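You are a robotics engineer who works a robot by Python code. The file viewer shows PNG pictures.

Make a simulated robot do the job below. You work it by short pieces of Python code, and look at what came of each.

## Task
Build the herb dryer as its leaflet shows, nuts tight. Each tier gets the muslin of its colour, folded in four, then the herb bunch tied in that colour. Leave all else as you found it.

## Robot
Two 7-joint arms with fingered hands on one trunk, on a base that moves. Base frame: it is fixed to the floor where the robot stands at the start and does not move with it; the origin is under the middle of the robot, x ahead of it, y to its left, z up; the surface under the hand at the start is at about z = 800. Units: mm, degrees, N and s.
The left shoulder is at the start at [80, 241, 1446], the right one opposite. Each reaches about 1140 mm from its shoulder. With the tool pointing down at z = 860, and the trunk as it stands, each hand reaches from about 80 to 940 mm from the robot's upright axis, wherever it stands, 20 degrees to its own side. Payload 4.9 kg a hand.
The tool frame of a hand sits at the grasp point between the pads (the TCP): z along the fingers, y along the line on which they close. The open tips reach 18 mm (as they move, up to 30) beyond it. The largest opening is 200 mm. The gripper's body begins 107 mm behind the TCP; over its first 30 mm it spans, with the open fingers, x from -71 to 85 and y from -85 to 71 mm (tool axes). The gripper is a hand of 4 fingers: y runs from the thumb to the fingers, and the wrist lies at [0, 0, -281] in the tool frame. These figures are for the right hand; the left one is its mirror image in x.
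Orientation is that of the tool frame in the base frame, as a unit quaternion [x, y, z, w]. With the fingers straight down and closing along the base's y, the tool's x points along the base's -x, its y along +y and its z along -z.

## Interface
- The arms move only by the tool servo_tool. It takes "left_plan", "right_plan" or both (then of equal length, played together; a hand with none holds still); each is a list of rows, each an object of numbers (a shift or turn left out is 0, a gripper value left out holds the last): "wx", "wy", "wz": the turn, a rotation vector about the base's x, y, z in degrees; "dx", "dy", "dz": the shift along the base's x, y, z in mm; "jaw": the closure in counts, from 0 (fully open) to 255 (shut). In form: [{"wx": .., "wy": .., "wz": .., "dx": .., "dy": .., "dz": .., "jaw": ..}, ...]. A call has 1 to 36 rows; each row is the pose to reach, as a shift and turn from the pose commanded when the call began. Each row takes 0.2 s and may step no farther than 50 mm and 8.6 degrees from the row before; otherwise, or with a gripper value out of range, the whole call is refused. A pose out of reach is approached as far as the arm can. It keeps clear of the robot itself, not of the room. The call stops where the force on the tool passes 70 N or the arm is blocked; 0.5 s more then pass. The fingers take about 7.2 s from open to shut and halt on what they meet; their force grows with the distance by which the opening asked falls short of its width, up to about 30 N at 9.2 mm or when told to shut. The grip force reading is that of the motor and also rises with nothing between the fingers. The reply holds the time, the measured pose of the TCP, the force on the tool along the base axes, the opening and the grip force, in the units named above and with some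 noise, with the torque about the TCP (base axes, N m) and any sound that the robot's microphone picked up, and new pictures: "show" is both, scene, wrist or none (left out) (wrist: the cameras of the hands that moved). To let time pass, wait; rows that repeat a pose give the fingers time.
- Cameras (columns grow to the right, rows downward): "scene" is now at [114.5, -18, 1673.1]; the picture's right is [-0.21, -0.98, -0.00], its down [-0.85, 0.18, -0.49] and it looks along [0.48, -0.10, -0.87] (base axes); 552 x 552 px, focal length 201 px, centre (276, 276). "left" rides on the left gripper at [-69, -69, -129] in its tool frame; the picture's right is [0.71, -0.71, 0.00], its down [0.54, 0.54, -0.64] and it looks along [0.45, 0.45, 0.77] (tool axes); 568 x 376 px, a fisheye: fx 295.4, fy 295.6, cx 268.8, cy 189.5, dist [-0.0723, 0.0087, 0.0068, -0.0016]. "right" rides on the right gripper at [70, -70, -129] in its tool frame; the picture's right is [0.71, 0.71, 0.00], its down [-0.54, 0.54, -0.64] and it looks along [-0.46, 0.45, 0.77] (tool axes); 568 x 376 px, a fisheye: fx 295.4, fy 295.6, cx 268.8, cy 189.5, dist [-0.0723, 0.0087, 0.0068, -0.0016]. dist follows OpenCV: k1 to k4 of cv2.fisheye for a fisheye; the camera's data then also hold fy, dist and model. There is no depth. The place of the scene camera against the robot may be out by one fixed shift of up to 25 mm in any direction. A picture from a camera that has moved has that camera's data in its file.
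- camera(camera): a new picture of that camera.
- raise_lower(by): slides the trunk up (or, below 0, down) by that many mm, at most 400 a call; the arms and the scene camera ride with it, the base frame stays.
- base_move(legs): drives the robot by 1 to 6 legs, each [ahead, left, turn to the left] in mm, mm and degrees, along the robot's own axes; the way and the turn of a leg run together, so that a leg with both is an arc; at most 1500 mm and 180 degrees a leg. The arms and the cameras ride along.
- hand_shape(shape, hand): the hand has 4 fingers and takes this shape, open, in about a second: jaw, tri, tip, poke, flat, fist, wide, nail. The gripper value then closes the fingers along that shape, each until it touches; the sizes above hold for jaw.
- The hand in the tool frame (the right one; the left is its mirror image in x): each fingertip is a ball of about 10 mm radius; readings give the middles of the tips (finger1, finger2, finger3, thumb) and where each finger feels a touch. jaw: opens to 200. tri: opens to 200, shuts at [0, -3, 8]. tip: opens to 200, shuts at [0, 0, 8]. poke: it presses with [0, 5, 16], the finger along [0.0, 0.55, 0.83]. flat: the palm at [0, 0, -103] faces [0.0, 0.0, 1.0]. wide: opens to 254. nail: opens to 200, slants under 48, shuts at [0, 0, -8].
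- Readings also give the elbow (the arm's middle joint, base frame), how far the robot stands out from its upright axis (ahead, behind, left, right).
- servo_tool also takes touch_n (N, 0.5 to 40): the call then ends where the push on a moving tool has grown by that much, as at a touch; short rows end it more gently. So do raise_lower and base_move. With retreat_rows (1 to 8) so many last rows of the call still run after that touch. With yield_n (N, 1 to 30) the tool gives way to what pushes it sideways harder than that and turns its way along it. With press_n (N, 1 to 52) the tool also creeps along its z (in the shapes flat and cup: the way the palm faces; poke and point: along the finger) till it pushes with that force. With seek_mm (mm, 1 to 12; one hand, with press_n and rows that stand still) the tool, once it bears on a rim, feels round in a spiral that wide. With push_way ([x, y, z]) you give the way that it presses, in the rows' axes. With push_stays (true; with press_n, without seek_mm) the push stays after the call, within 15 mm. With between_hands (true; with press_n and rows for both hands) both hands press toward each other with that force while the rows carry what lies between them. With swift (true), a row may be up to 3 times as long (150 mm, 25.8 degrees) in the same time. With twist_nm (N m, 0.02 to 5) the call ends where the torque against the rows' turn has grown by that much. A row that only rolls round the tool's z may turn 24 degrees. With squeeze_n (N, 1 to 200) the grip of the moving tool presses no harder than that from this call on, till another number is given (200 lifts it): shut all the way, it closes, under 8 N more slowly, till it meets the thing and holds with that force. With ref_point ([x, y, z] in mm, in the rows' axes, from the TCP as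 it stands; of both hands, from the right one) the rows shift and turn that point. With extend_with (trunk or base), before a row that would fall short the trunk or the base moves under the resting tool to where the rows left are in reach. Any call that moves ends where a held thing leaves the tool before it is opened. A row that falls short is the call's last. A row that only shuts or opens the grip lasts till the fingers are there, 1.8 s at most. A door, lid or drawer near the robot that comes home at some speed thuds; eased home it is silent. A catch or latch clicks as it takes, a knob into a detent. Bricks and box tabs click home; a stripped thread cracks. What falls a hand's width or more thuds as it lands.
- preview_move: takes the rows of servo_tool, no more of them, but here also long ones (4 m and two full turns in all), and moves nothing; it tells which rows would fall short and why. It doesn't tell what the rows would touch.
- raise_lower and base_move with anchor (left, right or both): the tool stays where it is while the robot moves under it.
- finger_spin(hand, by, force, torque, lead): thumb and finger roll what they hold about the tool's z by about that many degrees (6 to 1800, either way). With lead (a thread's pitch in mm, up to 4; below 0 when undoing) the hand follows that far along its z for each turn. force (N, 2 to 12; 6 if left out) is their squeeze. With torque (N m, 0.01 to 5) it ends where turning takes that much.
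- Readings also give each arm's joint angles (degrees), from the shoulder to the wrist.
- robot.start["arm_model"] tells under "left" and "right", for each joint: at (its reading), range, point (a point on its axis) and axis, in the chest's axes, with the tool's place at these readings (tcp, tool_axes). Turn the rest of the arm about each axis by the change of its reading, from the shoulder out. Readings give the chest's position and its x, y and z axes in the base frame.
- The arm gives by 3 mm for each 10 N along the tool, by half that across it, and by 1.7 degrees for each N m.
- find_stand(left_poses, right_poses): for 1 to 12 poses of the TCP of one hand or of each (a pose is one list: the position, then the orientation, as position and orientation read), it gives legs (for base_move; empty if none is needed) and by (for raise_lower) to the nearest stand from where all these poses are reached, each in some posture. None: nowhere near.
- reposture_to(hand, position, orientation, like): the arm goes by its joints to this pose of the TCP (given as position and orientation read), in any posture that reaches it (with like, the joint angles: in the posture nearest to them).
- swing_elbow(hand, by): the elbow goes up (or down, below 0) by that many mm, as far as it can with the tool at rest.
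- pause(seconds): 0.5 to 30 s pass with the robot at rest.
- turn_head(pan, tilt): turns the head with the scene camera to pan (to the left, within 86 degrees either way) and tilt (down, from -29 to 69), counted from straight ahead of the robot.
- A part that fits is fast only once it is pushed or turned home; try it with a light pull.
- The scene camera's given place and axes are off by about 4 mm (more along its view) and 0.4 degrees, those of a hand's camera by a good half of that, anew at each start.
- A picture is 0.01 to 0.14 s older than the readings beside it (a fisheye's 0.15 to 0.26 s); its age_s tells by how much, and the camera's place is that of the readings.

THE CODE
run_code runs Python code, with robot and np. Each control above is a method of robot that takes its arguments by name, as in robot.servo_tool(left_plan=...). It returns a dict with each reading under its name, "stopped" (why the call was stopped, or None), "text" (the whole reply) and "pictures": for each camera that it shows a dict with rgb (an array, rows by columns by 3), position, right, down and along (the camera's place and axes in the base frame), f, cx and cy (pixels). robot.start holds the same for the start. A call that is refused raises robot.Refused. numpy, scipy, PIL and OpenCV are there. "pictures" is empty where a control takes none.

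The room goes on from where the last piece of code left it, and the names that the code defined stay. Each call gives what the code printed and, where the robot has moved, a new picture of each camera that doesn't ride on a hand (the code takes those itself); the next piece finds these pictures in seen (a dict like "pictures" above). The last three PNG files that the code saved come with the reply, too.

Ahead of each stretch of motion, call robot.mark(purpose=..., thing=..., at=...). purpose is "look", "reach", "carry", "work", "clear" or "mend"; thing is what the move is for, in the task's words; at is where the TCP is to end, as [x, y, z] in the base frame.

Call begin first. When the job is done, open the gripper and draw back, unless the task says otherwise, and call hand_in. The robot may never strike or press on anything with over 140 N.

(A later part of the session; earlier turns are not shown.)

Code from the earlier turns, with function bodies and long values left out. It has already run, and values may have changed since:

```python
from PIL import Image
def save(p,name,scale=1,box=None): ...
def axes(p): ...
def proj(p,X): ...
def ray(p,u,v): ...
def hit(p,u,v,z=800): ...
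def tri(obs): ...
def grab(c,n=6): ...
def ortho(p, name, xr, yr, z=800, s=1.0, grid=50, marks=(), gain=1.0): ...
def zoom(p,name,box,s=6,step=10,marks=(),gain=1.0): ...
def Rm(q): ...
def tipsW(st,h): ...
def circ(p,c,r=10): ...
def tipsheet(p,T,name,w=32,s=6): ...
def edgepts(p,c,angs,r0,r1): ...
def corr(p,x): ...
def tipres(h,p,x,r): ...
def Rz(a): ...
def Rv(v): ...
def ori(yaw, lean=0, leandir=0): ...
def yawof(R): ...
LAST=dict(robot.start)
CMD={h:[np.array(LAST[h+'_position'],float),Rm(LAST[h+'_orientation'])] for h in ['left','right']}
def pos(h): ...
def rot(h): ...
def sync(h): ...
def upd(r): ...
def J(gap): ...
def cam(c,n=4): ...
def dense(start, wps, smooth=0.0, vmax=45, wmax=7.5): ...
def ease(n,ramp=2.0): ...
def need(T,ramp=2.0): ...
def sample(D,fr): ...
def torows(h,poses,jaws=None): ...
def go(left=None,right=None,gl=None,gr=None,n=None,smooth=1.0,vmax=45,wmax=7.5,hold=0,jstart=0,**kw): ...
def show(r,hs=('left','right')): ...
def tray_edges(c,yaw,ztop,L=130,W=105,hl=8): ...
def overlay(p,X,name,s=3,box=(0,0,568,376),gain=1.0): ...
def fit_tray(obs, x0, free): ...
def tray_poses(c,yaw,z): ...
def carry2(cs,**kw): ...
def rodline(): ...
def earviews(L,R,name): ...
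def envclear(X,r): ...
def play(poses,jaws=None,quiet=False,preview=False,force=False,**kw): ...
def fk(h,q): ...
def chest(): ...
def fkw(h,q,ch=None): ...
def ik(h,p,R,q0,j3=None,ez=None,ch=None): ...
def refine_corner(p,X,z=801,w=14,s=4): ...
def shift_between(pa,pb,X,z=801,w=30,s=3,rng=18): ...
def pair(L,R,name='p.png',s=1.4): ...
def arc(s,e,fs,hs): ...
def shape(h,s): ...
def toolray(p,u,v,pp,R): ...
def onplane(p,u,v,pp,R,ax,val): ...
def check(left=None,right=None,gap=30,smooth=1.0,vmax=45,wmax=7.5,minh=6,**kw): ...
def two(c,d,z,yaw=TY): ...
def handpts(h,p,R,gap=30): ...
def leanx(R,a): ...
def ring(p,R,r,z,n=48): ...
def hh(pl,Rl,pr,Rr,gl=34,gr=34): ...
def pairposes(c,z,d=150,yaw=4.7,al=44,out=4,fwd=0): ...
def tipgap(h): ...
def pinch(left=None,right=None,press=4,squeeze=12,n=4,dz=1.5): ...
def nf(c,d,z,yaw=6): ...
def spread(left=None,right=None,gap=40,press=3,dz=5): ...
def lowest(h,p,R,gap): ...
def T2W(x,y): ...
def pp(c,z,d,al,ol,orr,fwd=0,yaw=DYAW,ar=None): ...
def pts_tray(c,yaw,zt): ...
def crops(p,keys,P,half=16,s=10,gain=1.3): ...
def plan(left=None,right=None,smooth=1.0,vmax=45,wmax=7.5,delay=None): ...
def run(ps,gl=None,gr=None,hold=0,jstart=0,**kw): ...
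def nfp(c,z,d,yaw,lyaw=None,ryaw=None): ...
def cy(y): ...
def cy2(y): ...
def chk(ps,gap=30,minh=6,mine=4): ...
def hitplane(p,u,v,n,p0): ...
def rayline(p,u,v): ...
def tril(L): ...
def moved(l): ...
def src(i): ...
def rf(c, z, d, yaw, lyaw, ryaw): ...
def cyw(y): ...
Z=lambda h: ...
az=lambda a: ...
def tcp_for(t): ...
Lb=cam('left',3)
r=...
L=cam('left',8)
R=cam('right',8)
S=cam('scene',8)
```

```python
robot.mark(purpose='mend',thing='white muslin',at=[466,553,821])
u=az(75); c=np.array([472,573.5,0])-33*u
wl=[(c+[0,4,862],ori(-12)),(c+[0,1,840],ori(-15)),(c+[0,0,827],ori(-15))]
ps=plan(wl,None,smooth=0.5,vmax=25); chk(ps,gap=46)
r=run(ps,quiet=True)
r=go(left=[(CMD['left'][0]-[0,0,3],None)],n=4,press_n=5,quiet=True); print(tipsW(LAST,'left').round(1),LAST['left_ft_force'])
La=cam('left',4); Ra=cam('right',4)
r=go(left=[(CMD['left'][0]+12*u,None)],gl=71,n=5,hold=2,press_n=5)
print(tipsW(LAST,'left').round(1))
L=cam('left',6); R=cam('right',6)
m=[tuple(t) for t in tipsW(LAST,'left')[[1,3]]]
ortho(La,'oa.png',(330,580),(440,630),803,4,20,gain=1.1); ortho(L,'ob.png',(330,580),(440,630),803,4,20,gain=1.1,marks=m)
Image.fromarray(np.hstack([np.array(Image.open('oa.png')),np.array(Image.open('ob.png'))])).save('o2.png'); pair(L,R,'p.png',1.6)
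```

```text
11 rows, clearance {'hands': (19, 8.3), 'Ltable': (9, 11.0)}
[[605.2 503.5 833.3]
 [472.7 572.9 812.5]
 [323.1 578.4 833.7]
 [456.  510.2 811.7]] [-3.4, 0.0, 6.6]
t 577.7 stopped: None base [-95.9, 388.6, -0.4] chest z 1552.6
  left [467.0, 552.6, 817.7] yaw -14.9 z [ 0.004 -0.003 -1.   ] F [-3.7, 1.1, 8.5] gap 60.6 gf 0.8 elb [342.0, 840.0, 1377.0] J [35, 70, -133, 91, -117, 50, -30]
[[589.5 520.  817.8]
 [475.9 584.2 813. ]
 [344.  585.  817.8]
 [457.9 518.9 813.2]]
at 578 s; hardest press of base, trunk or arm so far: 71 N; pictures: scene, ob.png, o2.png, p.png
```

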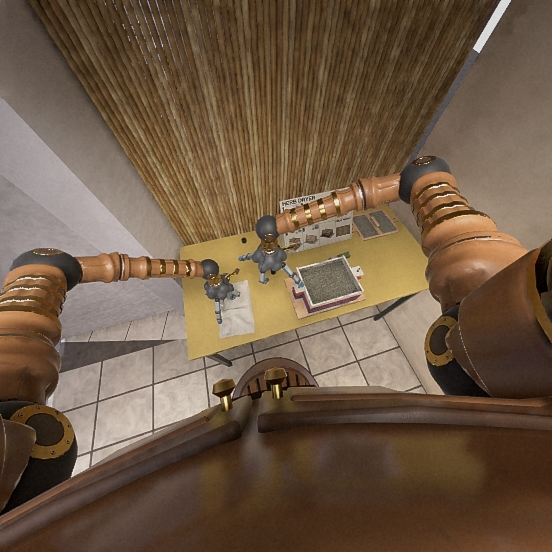

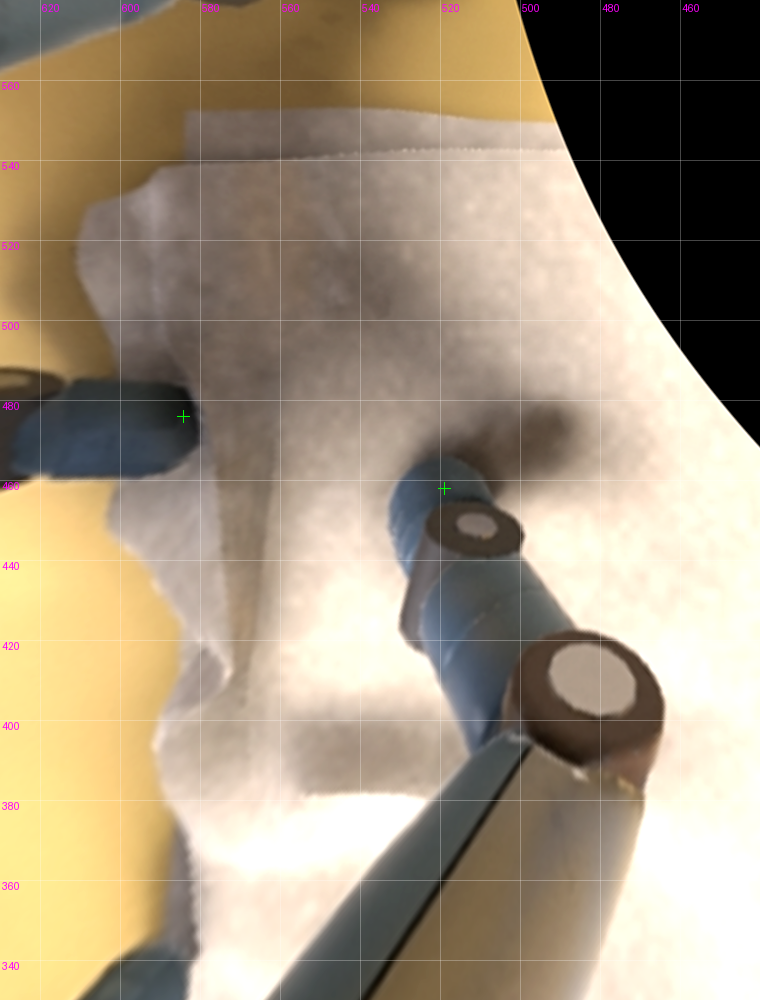

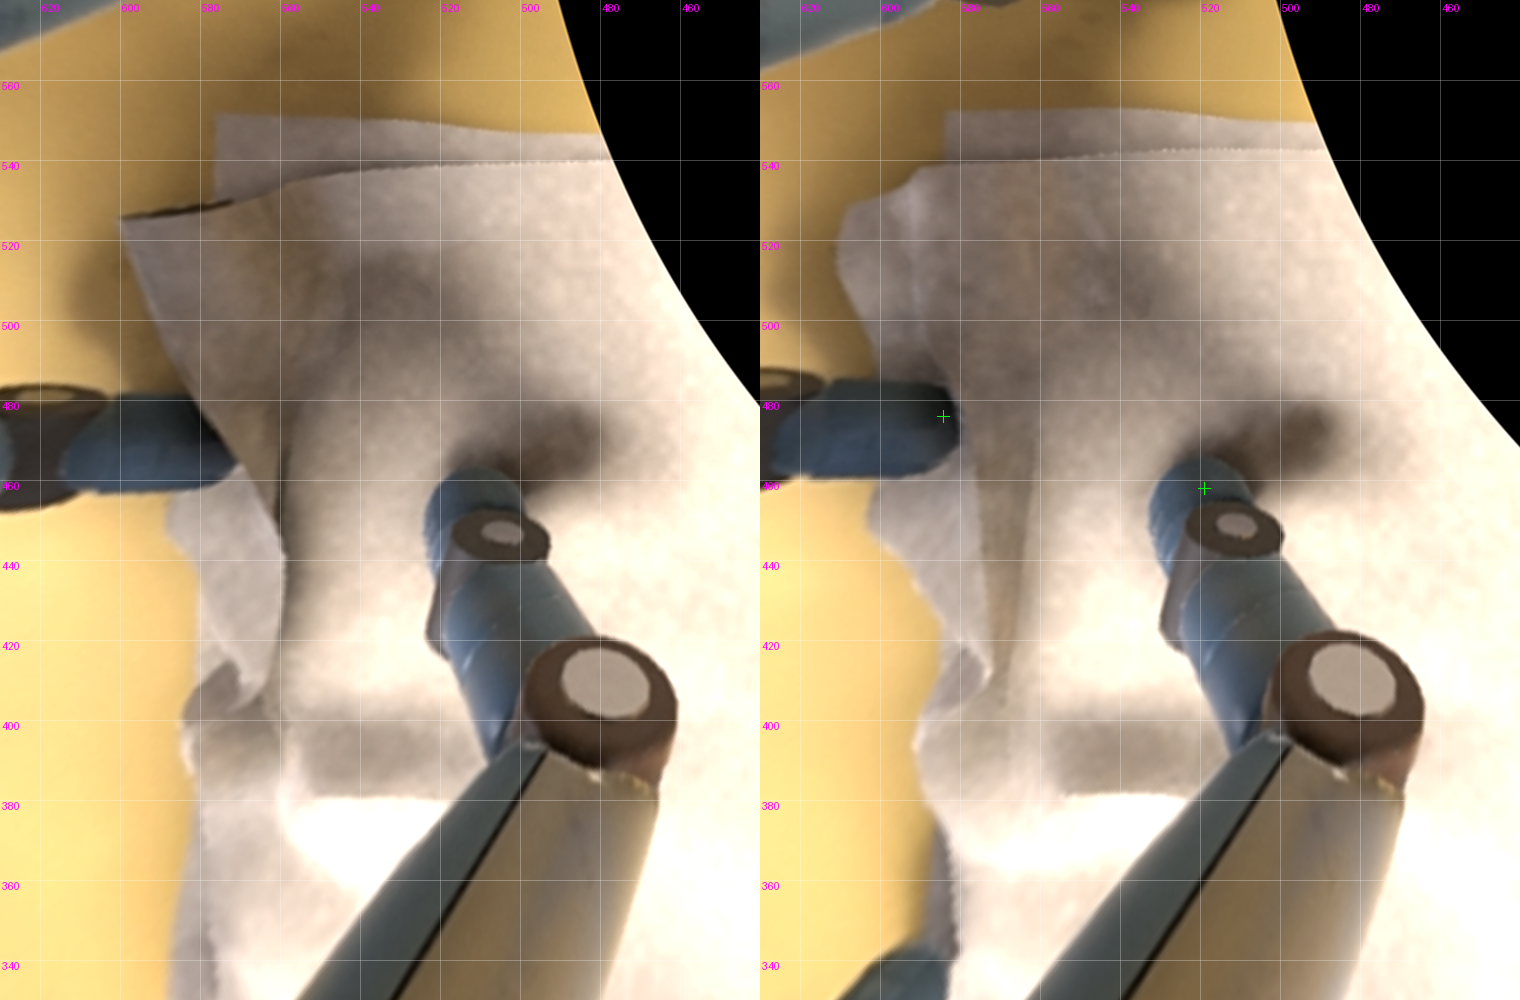

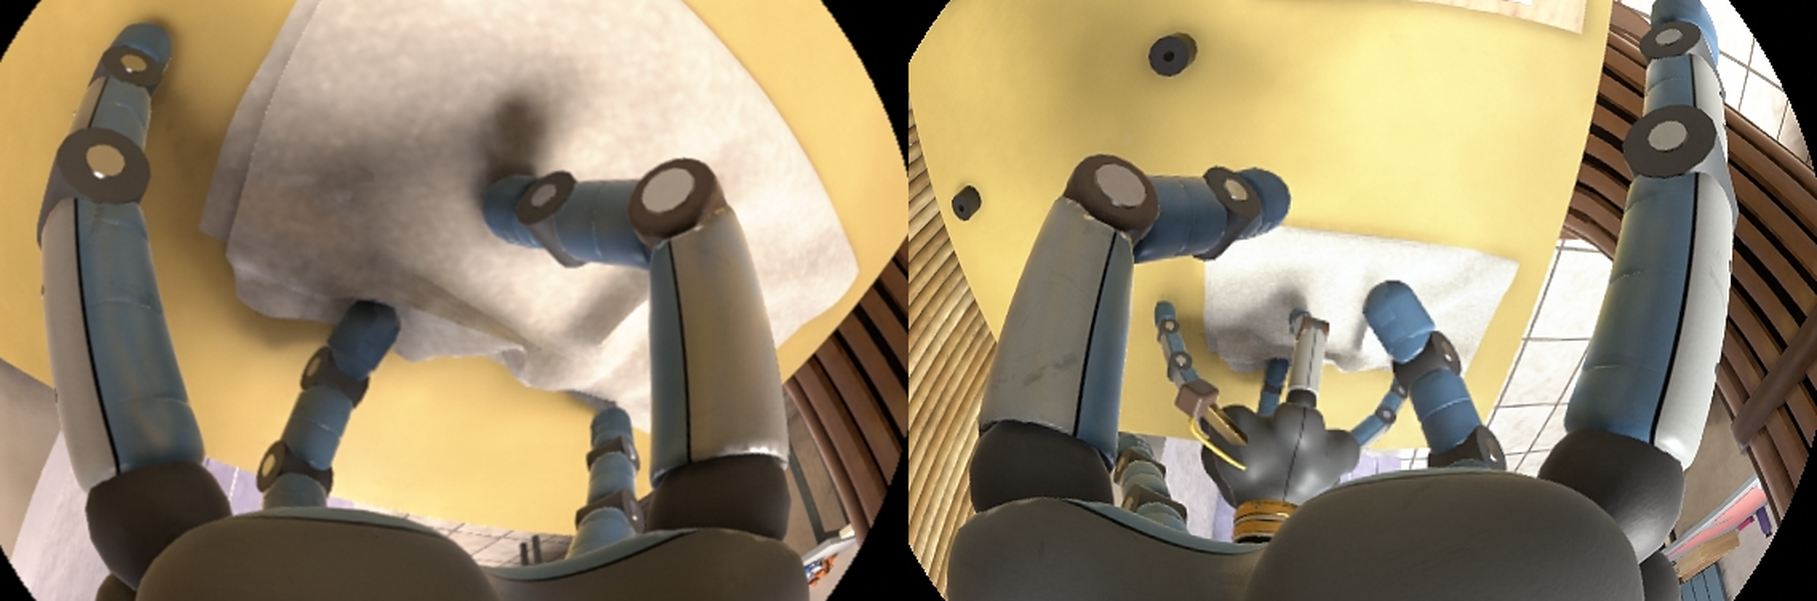

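```python
robot.mark(purpose='reach',thing='white muslin',at=[410,585,885])
sync('left')
try:
    r=go(left=[(CMD['left'][0]+[0,0,30],None),(np.array([435,575,885.]),ori(30)),(np.array([412,585,890.]),ori(72))],smooth=0.5,vmax=30,hold=1,gl=44,jstart=3,quiet=True)
except RuntimeError as ex: print(ex)
print(pos('left'),tipsW(LAST,'left').round(1))
L=cam('left',8); R=cam('right',8); S=cam('scene',8)
ortho(L,'oa.png',(230,600),(380,640),803,2.8,20,gain=1.0); ortho(R,'ob.png',(230,600),(380,640),803,2.8,20,gain=.9)
Image.fromarray(np.hstack([np.array(Image.open('oa.png')),np.array(Image.open('ob.png'))])).save('o2.png')
ortho(S,'o1.png',(230,600),(380,640),803,2.8,20); pair(L,R,'p.png',1.6)
```

```text
[411.7 585.8 886.2] [[455.4 721.9 897. ]
 [382.8 595.5 878.6]
 [367.  448.5 898.1]
 [442.2 575.8 879. ]]
at 581 s; hardest press of base, trunk or arm so far: 71 N; pictures: scene, o2.png, o1.png, p.png
```

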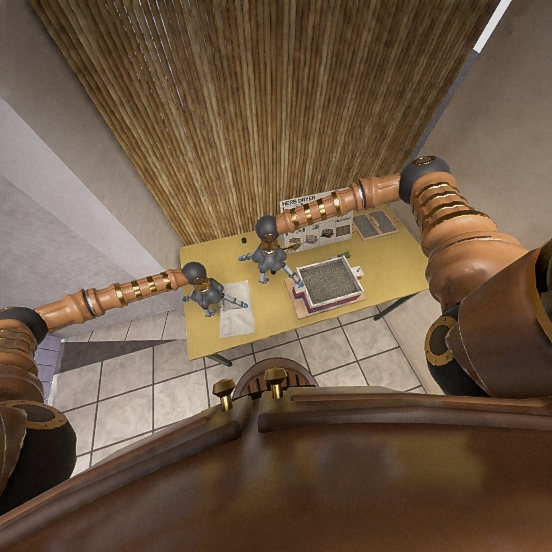

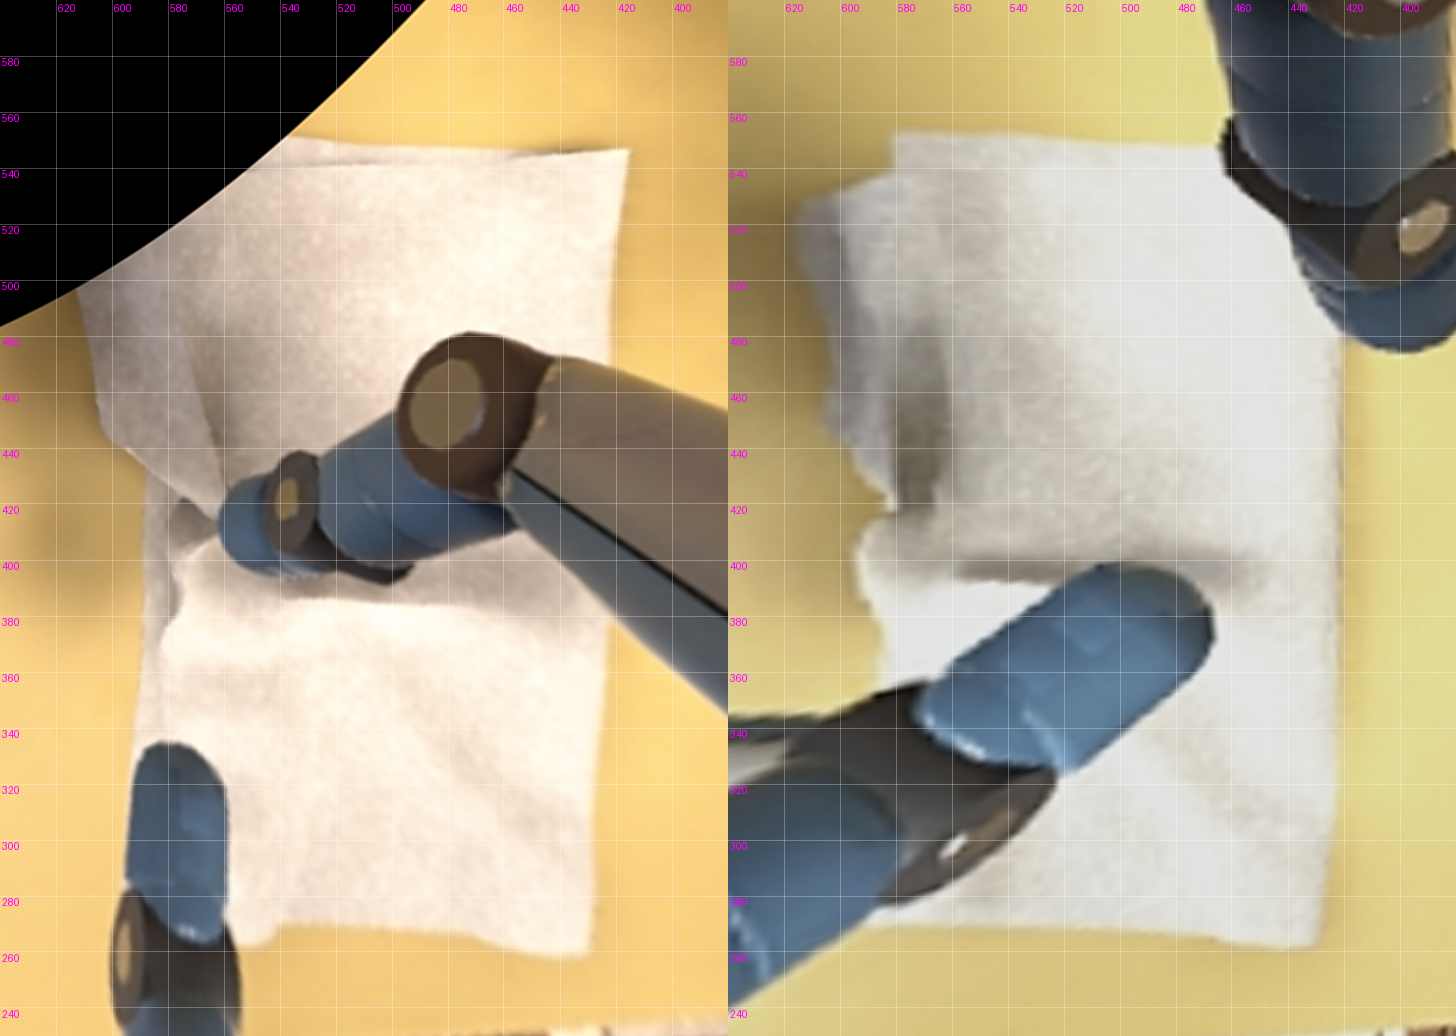

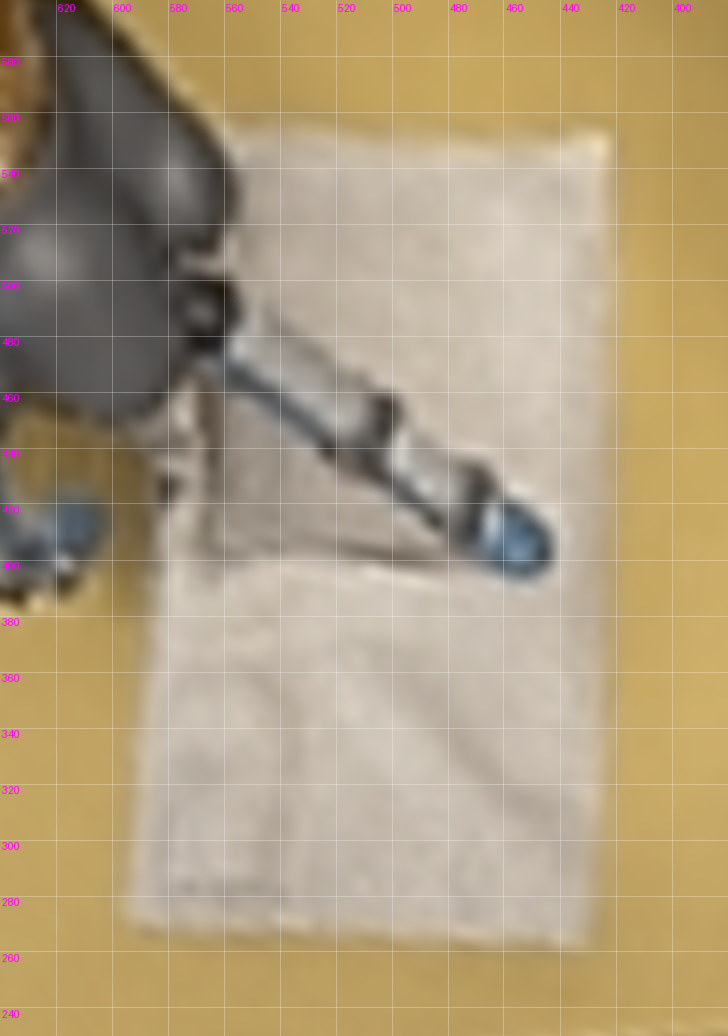

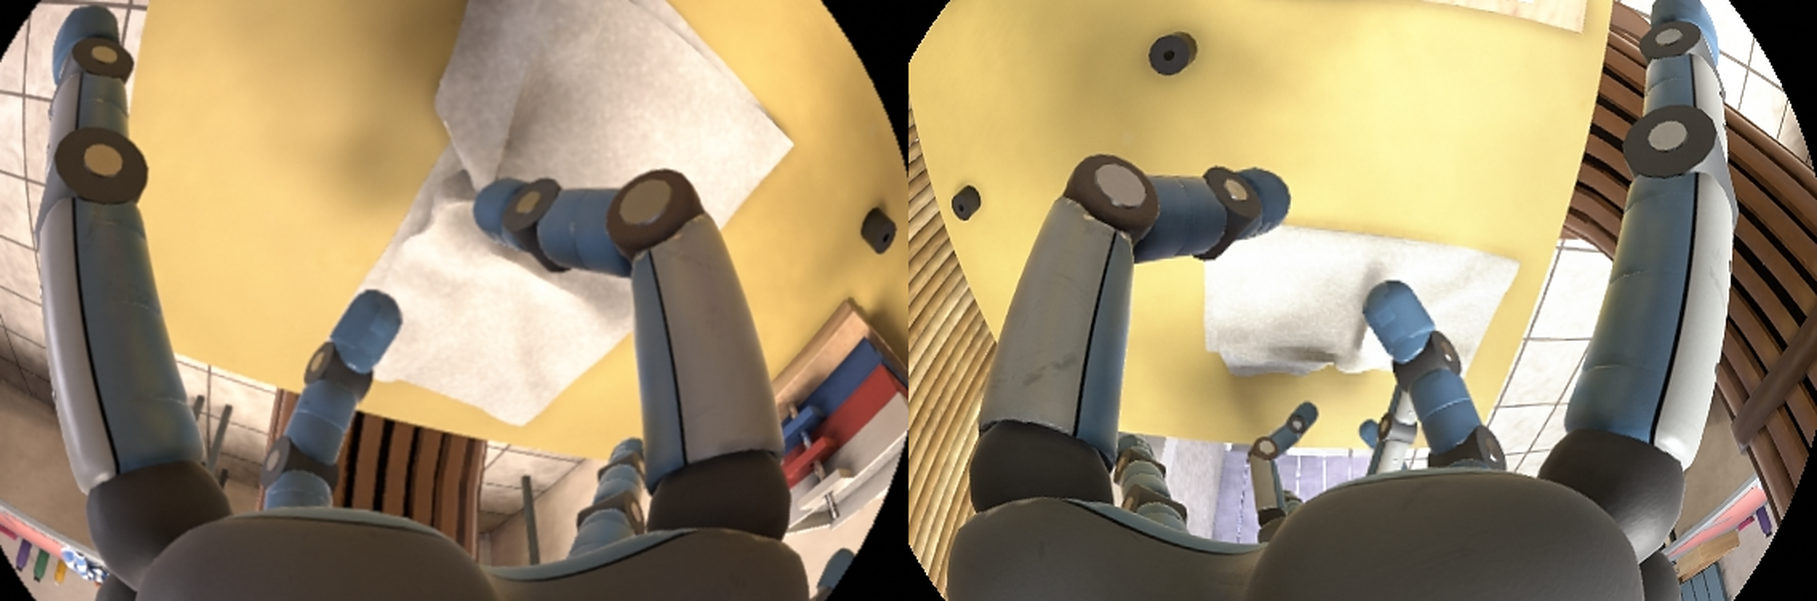

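```python
robot.mark(purpose='work',thing='white muslin',at=[405,561,821])
ps=plan([((406,566,855),ori(76)),((405,561,840),ori(76)),((405,561,826.5),ori(76))],smooth=0.6,vmax=30); chk(ps,gap=48)
r=run(ps,gl=48,quiet=True); print(pos('left'))
d=np.array([405,561])-pos('left')[:2]
r=go(left=[(CMD['left'][0]+[d[0],d[1],-2.5],None)],n=4,press_n=7,quiet=True)
print(pos('left'),LAST['left_ft_force'],tipsW(LAST,'left').round(1))
La=cam('left',4); Ra=cam('right',4)
r=go(left=[(CMD['left'][0],None)],gl=20,n=3,hold=1,press_n=7,squeeze_n=12)
print(tipgap('left'),tipsW(LAST,'left').round(1))
L=cam('left',4); R=cam('right',4)
def side(ps_,xr,yr,z,s,name,gains=None,marks=()):
    ims=[]
    for i,p in enumerate(ps_):
        ortho(p,'/tmp/_o.png',xr,yr,z,s,20,gain=(gains or [1]*9)[i],marks=marks); ims.append(np.array(Image.open('/tmp/_o.png')))
    Image.fromarray(np.hstack(ims)).save(name)
side([La,L],(240,580),(400,640),803,3,'o1.png'); side([Ra,R],(240,580),(400,640),803,3,'o2.png',[.9,.9])
```

```text
4 rows, clearance {'hands': (115, 2.0), 'Ltable': (8, 4.0)}
[404.3 561.8 822.6]
[406.2 561.8 819.7] [-1.5, 2.0, 10.2] [[439.9 700.7 830.2]
 [374.5 570.  811.6]
 [371.6 421.7 831.9]
 [437.5 553.7 811.8]]
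t 585.2 stopped: None base [-95.8, 388.6, -0.4] chest z 1552.8
  left [406.0, 560.9, 814.9] yaw 75.9 z [-0.006 -0.005 -1.   ] F [-1.2, 0.6, 8.3] gap 24.1 gf 11.6 elb [233.0, 892.0, 1283.0] J [52, 56, -125, 99, -133, 67, 53]
23.1 [[436.8 685.6 813.2]
 [396.4 565.4 813.6]
 [375.  439.8 812.8]
 [417.9 557.1 812.7]]
at 585 s; hardest press of base, trunk or arm so far: 71 N; pictures: scene, o1.png, _o.png, o2.png
```

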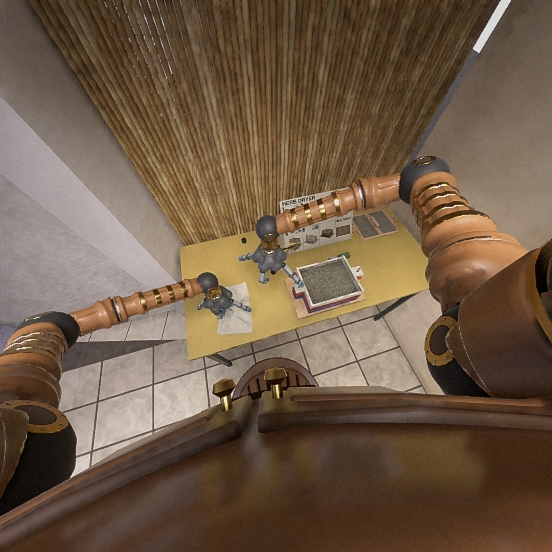

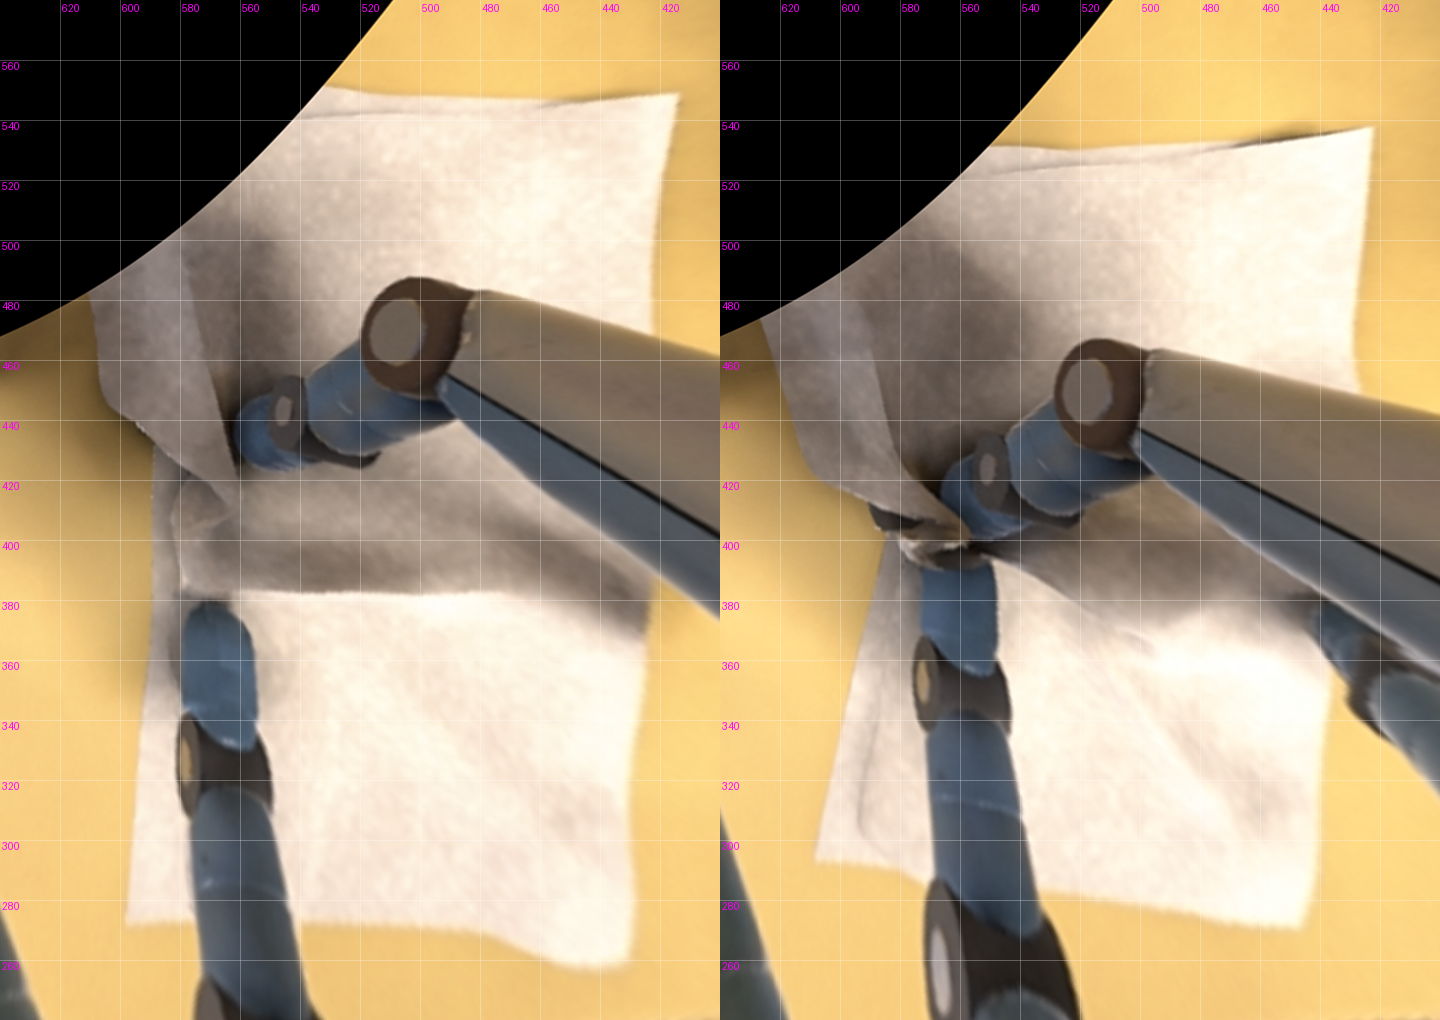

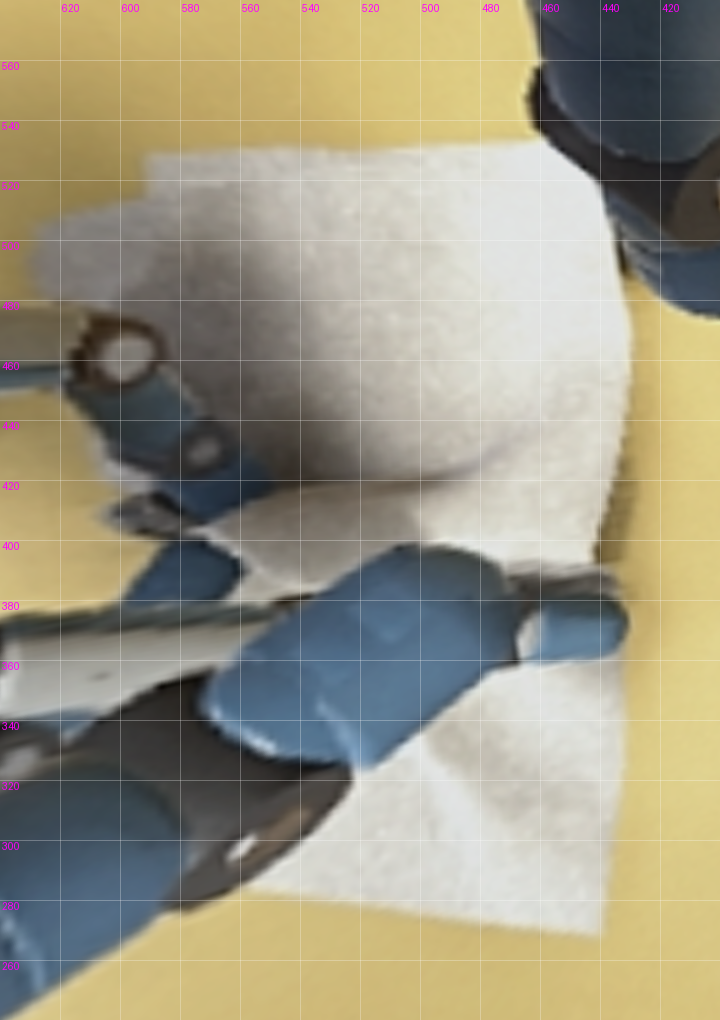

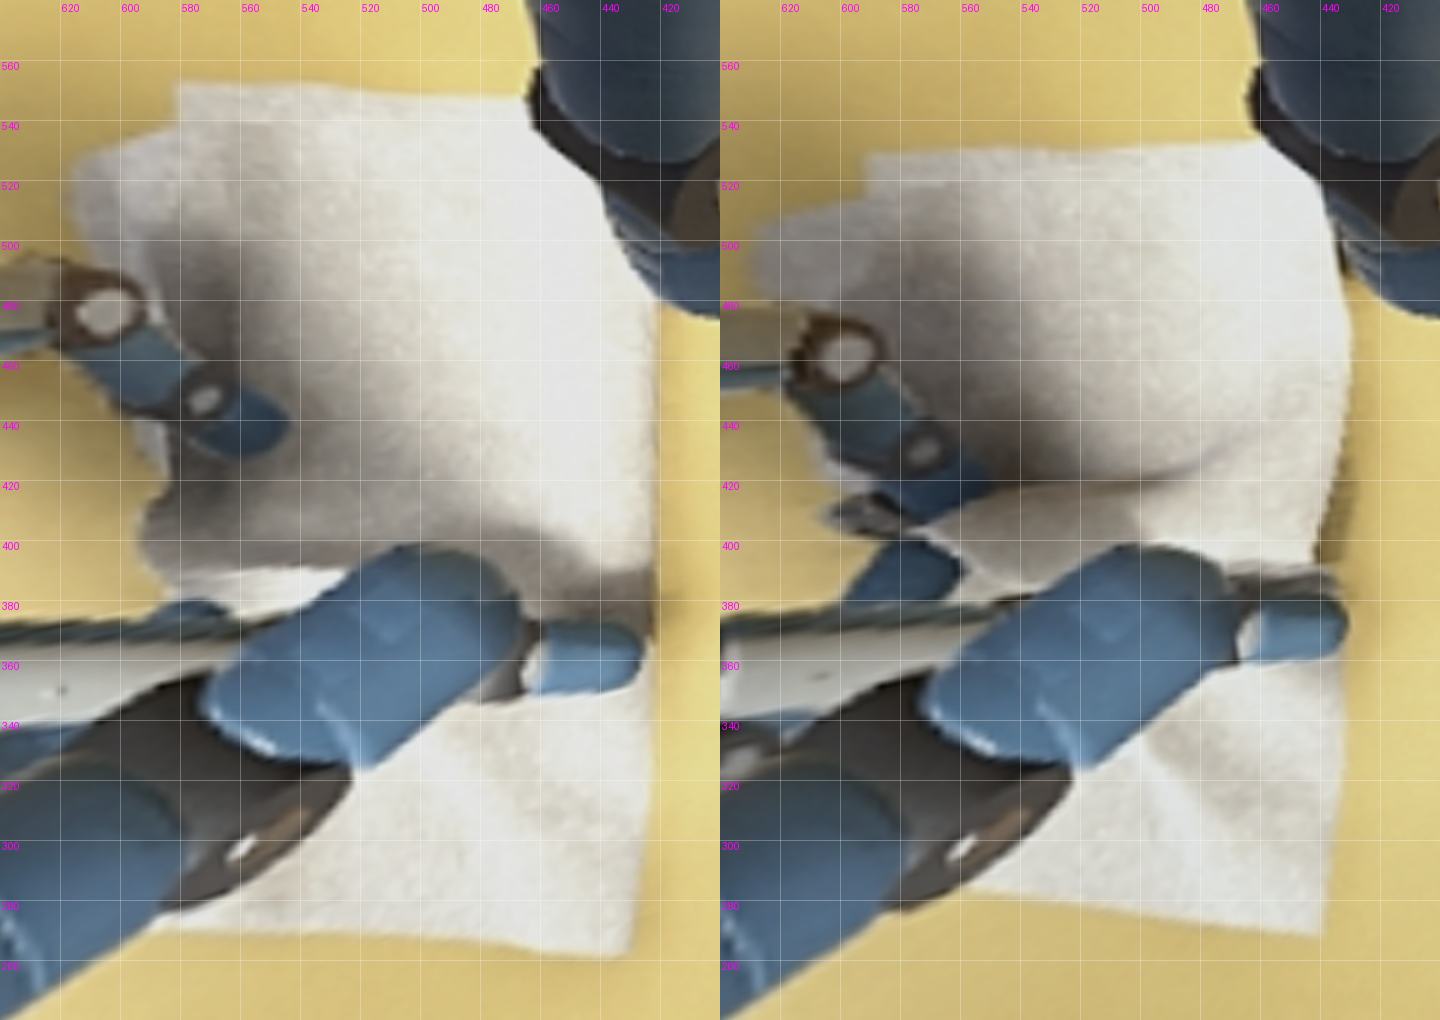

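```python
sync('left')
r=go(left=[(CMD['left'][0]+[0,0,2],None)],gl=0,n=3,hold=2,press_n=4,squeeze_n=12)
print(tipgap('left'),tipsW(LAST,'left').round(1),LAST['left_fingertips'])
sync('left')
wl=[((405.5,560.5,835),ori(76)),((405.5,560,840),ori(55,8,-84)),((405.5,559.5,842),ori(32,20,-84)),((405.5,559,842),ori(10,31,-84))]
print([round(lowest('left',np.array(p,float),R_,10),1) for p,R_ in wl])
wr=[((440,385,940),ori(60))]
ps=plan(wl,wr,smooth=0.7,vmax=20,delay={'right':9}); chk(ps,gap={'left':10,'right':44})
r=run(ps,hold=1)
print(tipgap('left'))
L=cam('left',4); R=cam('right',6); S=cam('scene',8)
side([R,S],(240,580),(400,640),803,3,'o2.png',[.9,1]); pair(L,R,'p.png',1.6)
```

```text
t 586.5 stopped: None base [-95.8, 388.6, -0.4] chest z 1552.7
  left [405.6, 561.0, 815.8] yaw 75.9 z [-0.008 -0.003 -1.   ] F [-1.1, 0.4, 5.5] gap 21.4 gf 12.0 elb [233.0, 892.0, 1283.0] J [52, 56, -125, 99, -132, 67, 53]
21.3 [[436.  681.4 812.6]
 [396.9 564.4 814.5]
 [375.3 441.6 813.2]
 [417.3 558.4 813.4]] [[-124.2, -0.1, 2.6], [-1.2, 9.3, 1.4], [123.2, 0.2, 3.2], [-0.3, -12.0, 2.3]]
[np.float64(816.5), np.float64(811.5), np.float64(808.6), np.float64(816.9)]
16 rows, clearance {'hands': (53, 16.0), 'Ltable': (-3, 0.0)}
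t 590.3 stopped: None base [-95.8, 388.6, -0.4] chest z 1553.1
  left [405.6, 560.1, 840.3] yaw 10.8 z [ 0.061 -0.511 -0.857] F [-0.3, -0.8, -1.4] gap 18.6 gf 11.8 elb [194.0, 968.0, 1340.0] J [63, 65, -135, 99, -104, 29, -38]
  right [439.6, 384.7, 936.0] yaw 60.3 z [ 0.004  0.    -1.   ] F [1.0, -0.1, -0.5] gap 44.0 gf 0.2 elb [385.0, 15.0, 1405.0] J [23, 73, -120, 102, 65, -65, -62]
20.5
at 590 s; hardest press of base, trunk or arm so far: 71 N; pictures: scene, _o.png, o2.png, p.png
```

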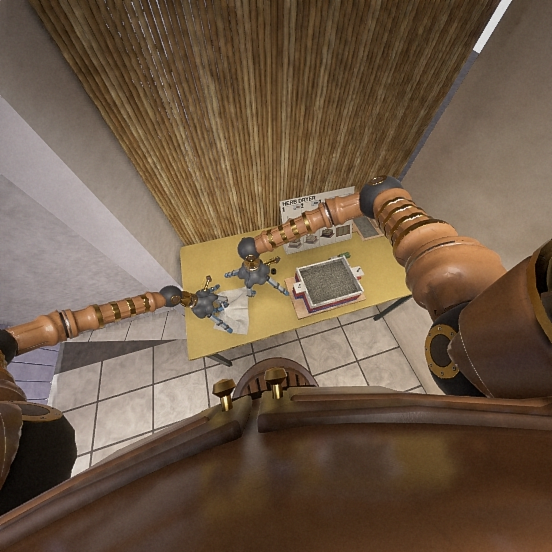

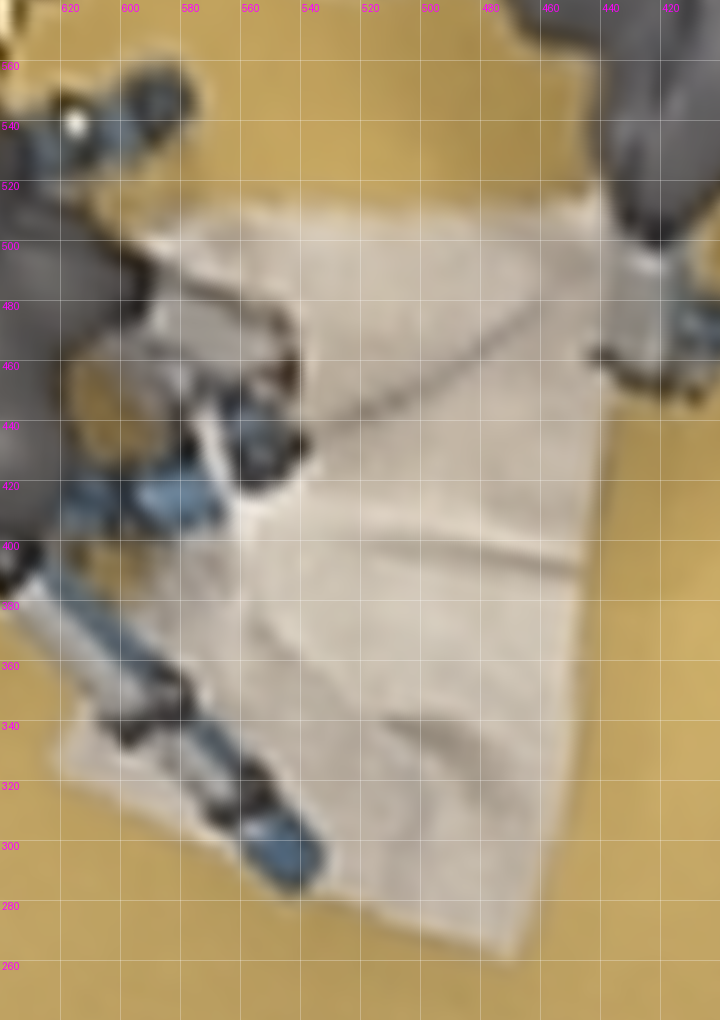

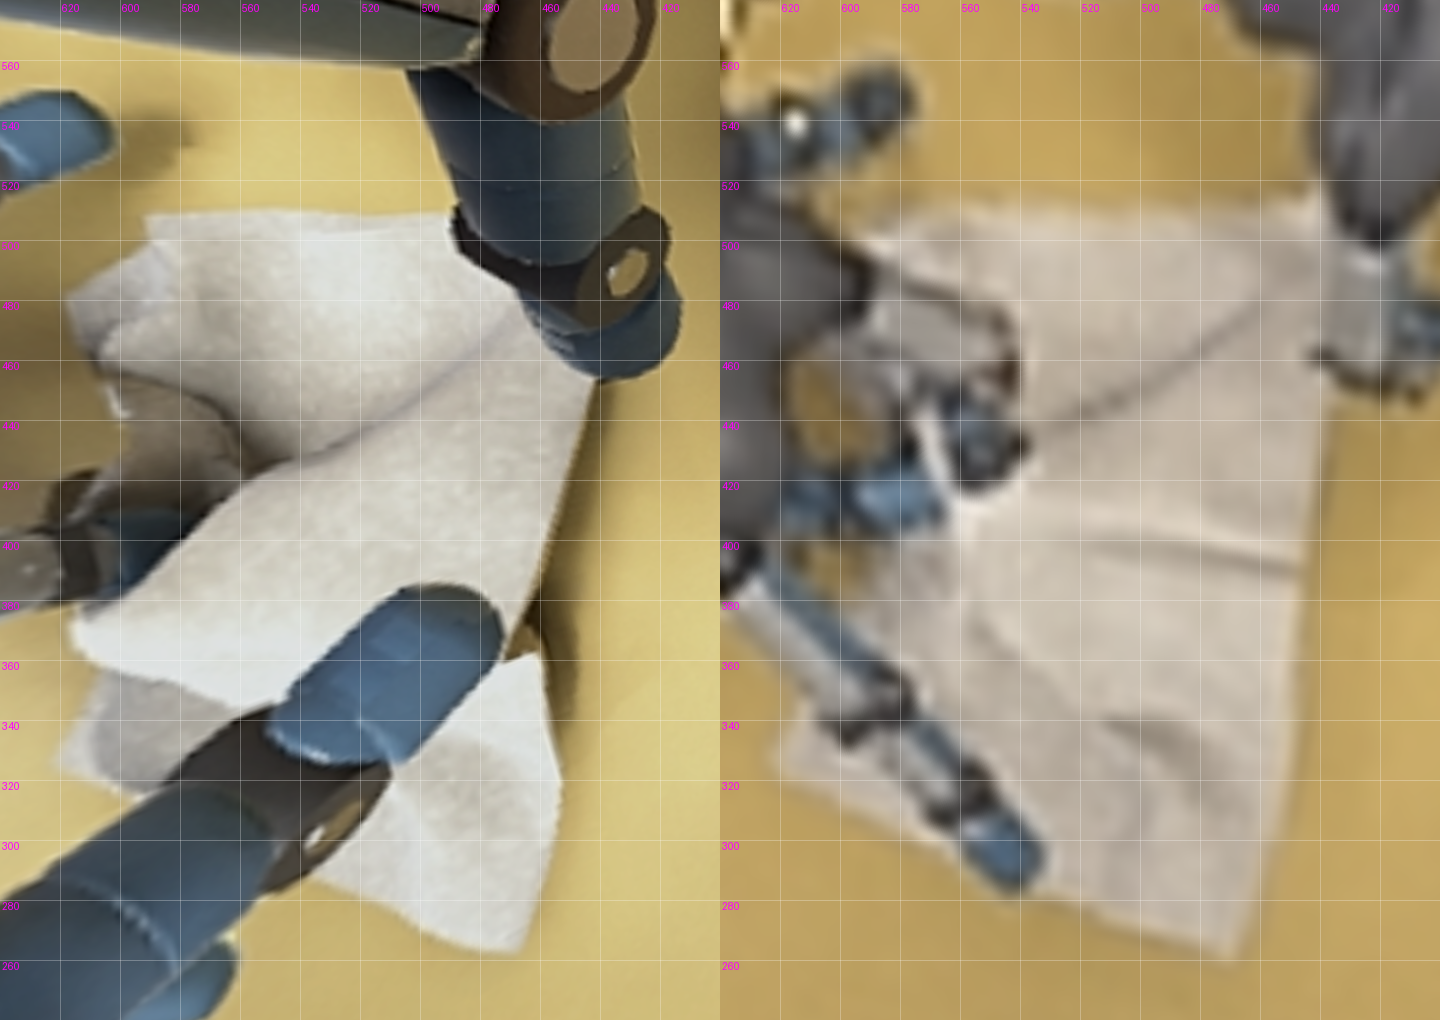

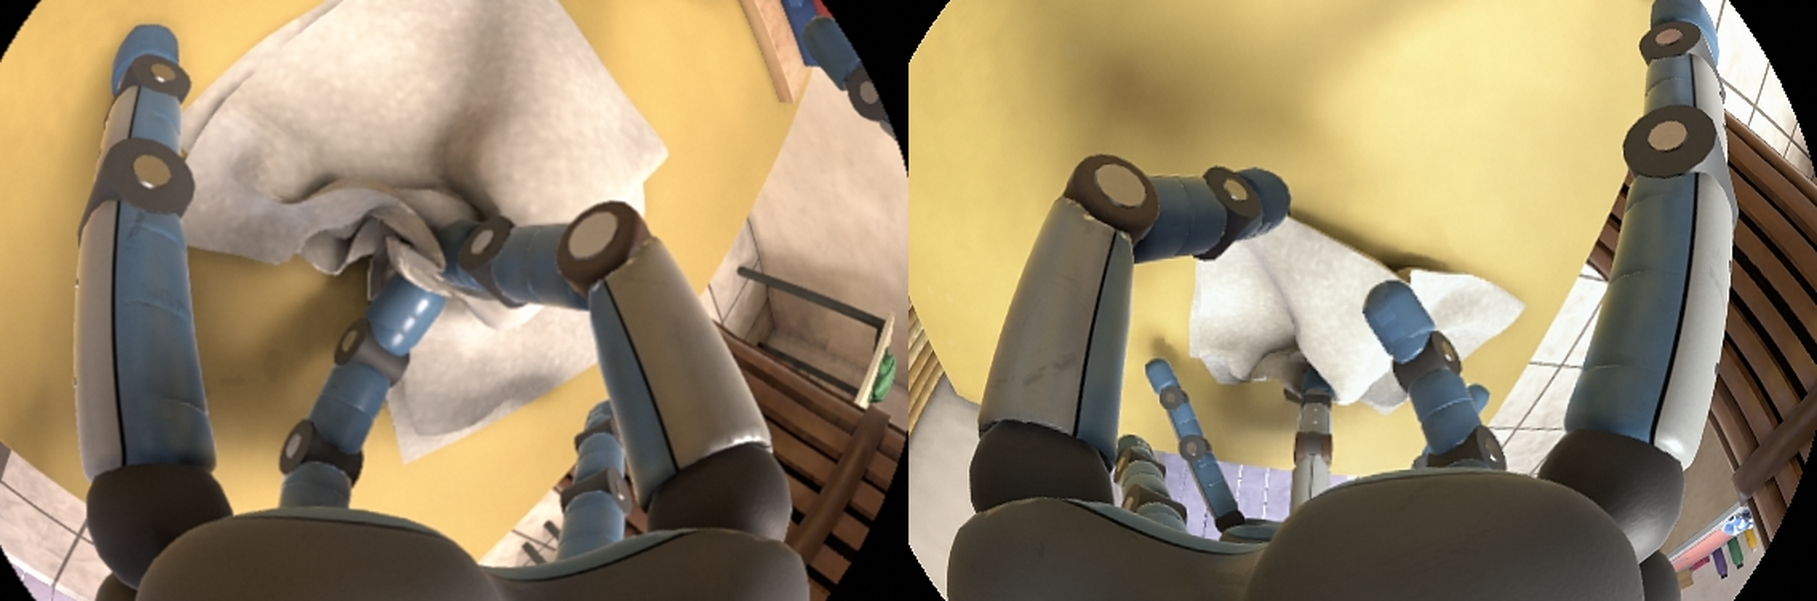

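```python
pl_=np.array([405.5,565,843.])
for ly,ln in ((10,31),(10,40),(0,40),(20,40),(10,48),(25,48)):
    Rl=ori(ly,ln,-100)
    out=[]
    for ry in (42,48,54,60):
        pr_=np.array([382,470,828.]); Rr_=ori(ry)
        out.append((ry,round(hh(pl_,Rl,pr_+[0,0,45],Rr_,10,38)),round(hh(pl_,Rl,pr_,Rr_,10,38)),round(hh(pl_,Rl,pr_,Rr_,10,10))))
    print(ly,ln,round(lowest('left',pl_,Rl,10)),out)
R=cam('right',10); S=cam('scene',12)
zoom(R,'z1.png',(170,110,400,280),5,10,gain=.95)
u,v=proj(S,np.array([390,500,810.])); zoom(S,'z2.png',(u-28,v-30,u+28,v+30),16,10)
```

```text
10 31 807 [(42, 15, 2, 2), (48, 6, -6, -6), (54, -3, -13, -12), (60, -14, -19, -20)]
10 40 803 [(42, 22, 9, 10), (48, 11, 1, 1), (54, 0, -8, -7), (60, -12, -17, -15)]
0 40 815 [(42, 13, 6, 14), (48, 9, 6, 7), (54, 7, -2, -1), (60, -4, -10, -10)]
20 40 791 [(42, 16, 5, 6), (48, 5, -5, -2), (54, -6, -15, -10), (60, -18, -21, -16)]
10 48 799 [(42, 26, 11, 15), (48, 15, 5, 6), (54, 3, -4, -2), (60, -8, -14, -11)]
25 48 779 [(42, 18, 10, 11), (48, 6, 0, 1), (54, -7, -11, -9), (60, -18, -20, -18)]
at 590 s; hardest press of base, trunk or arm so far: 71 N; pictures: z1.png, z2.png
```

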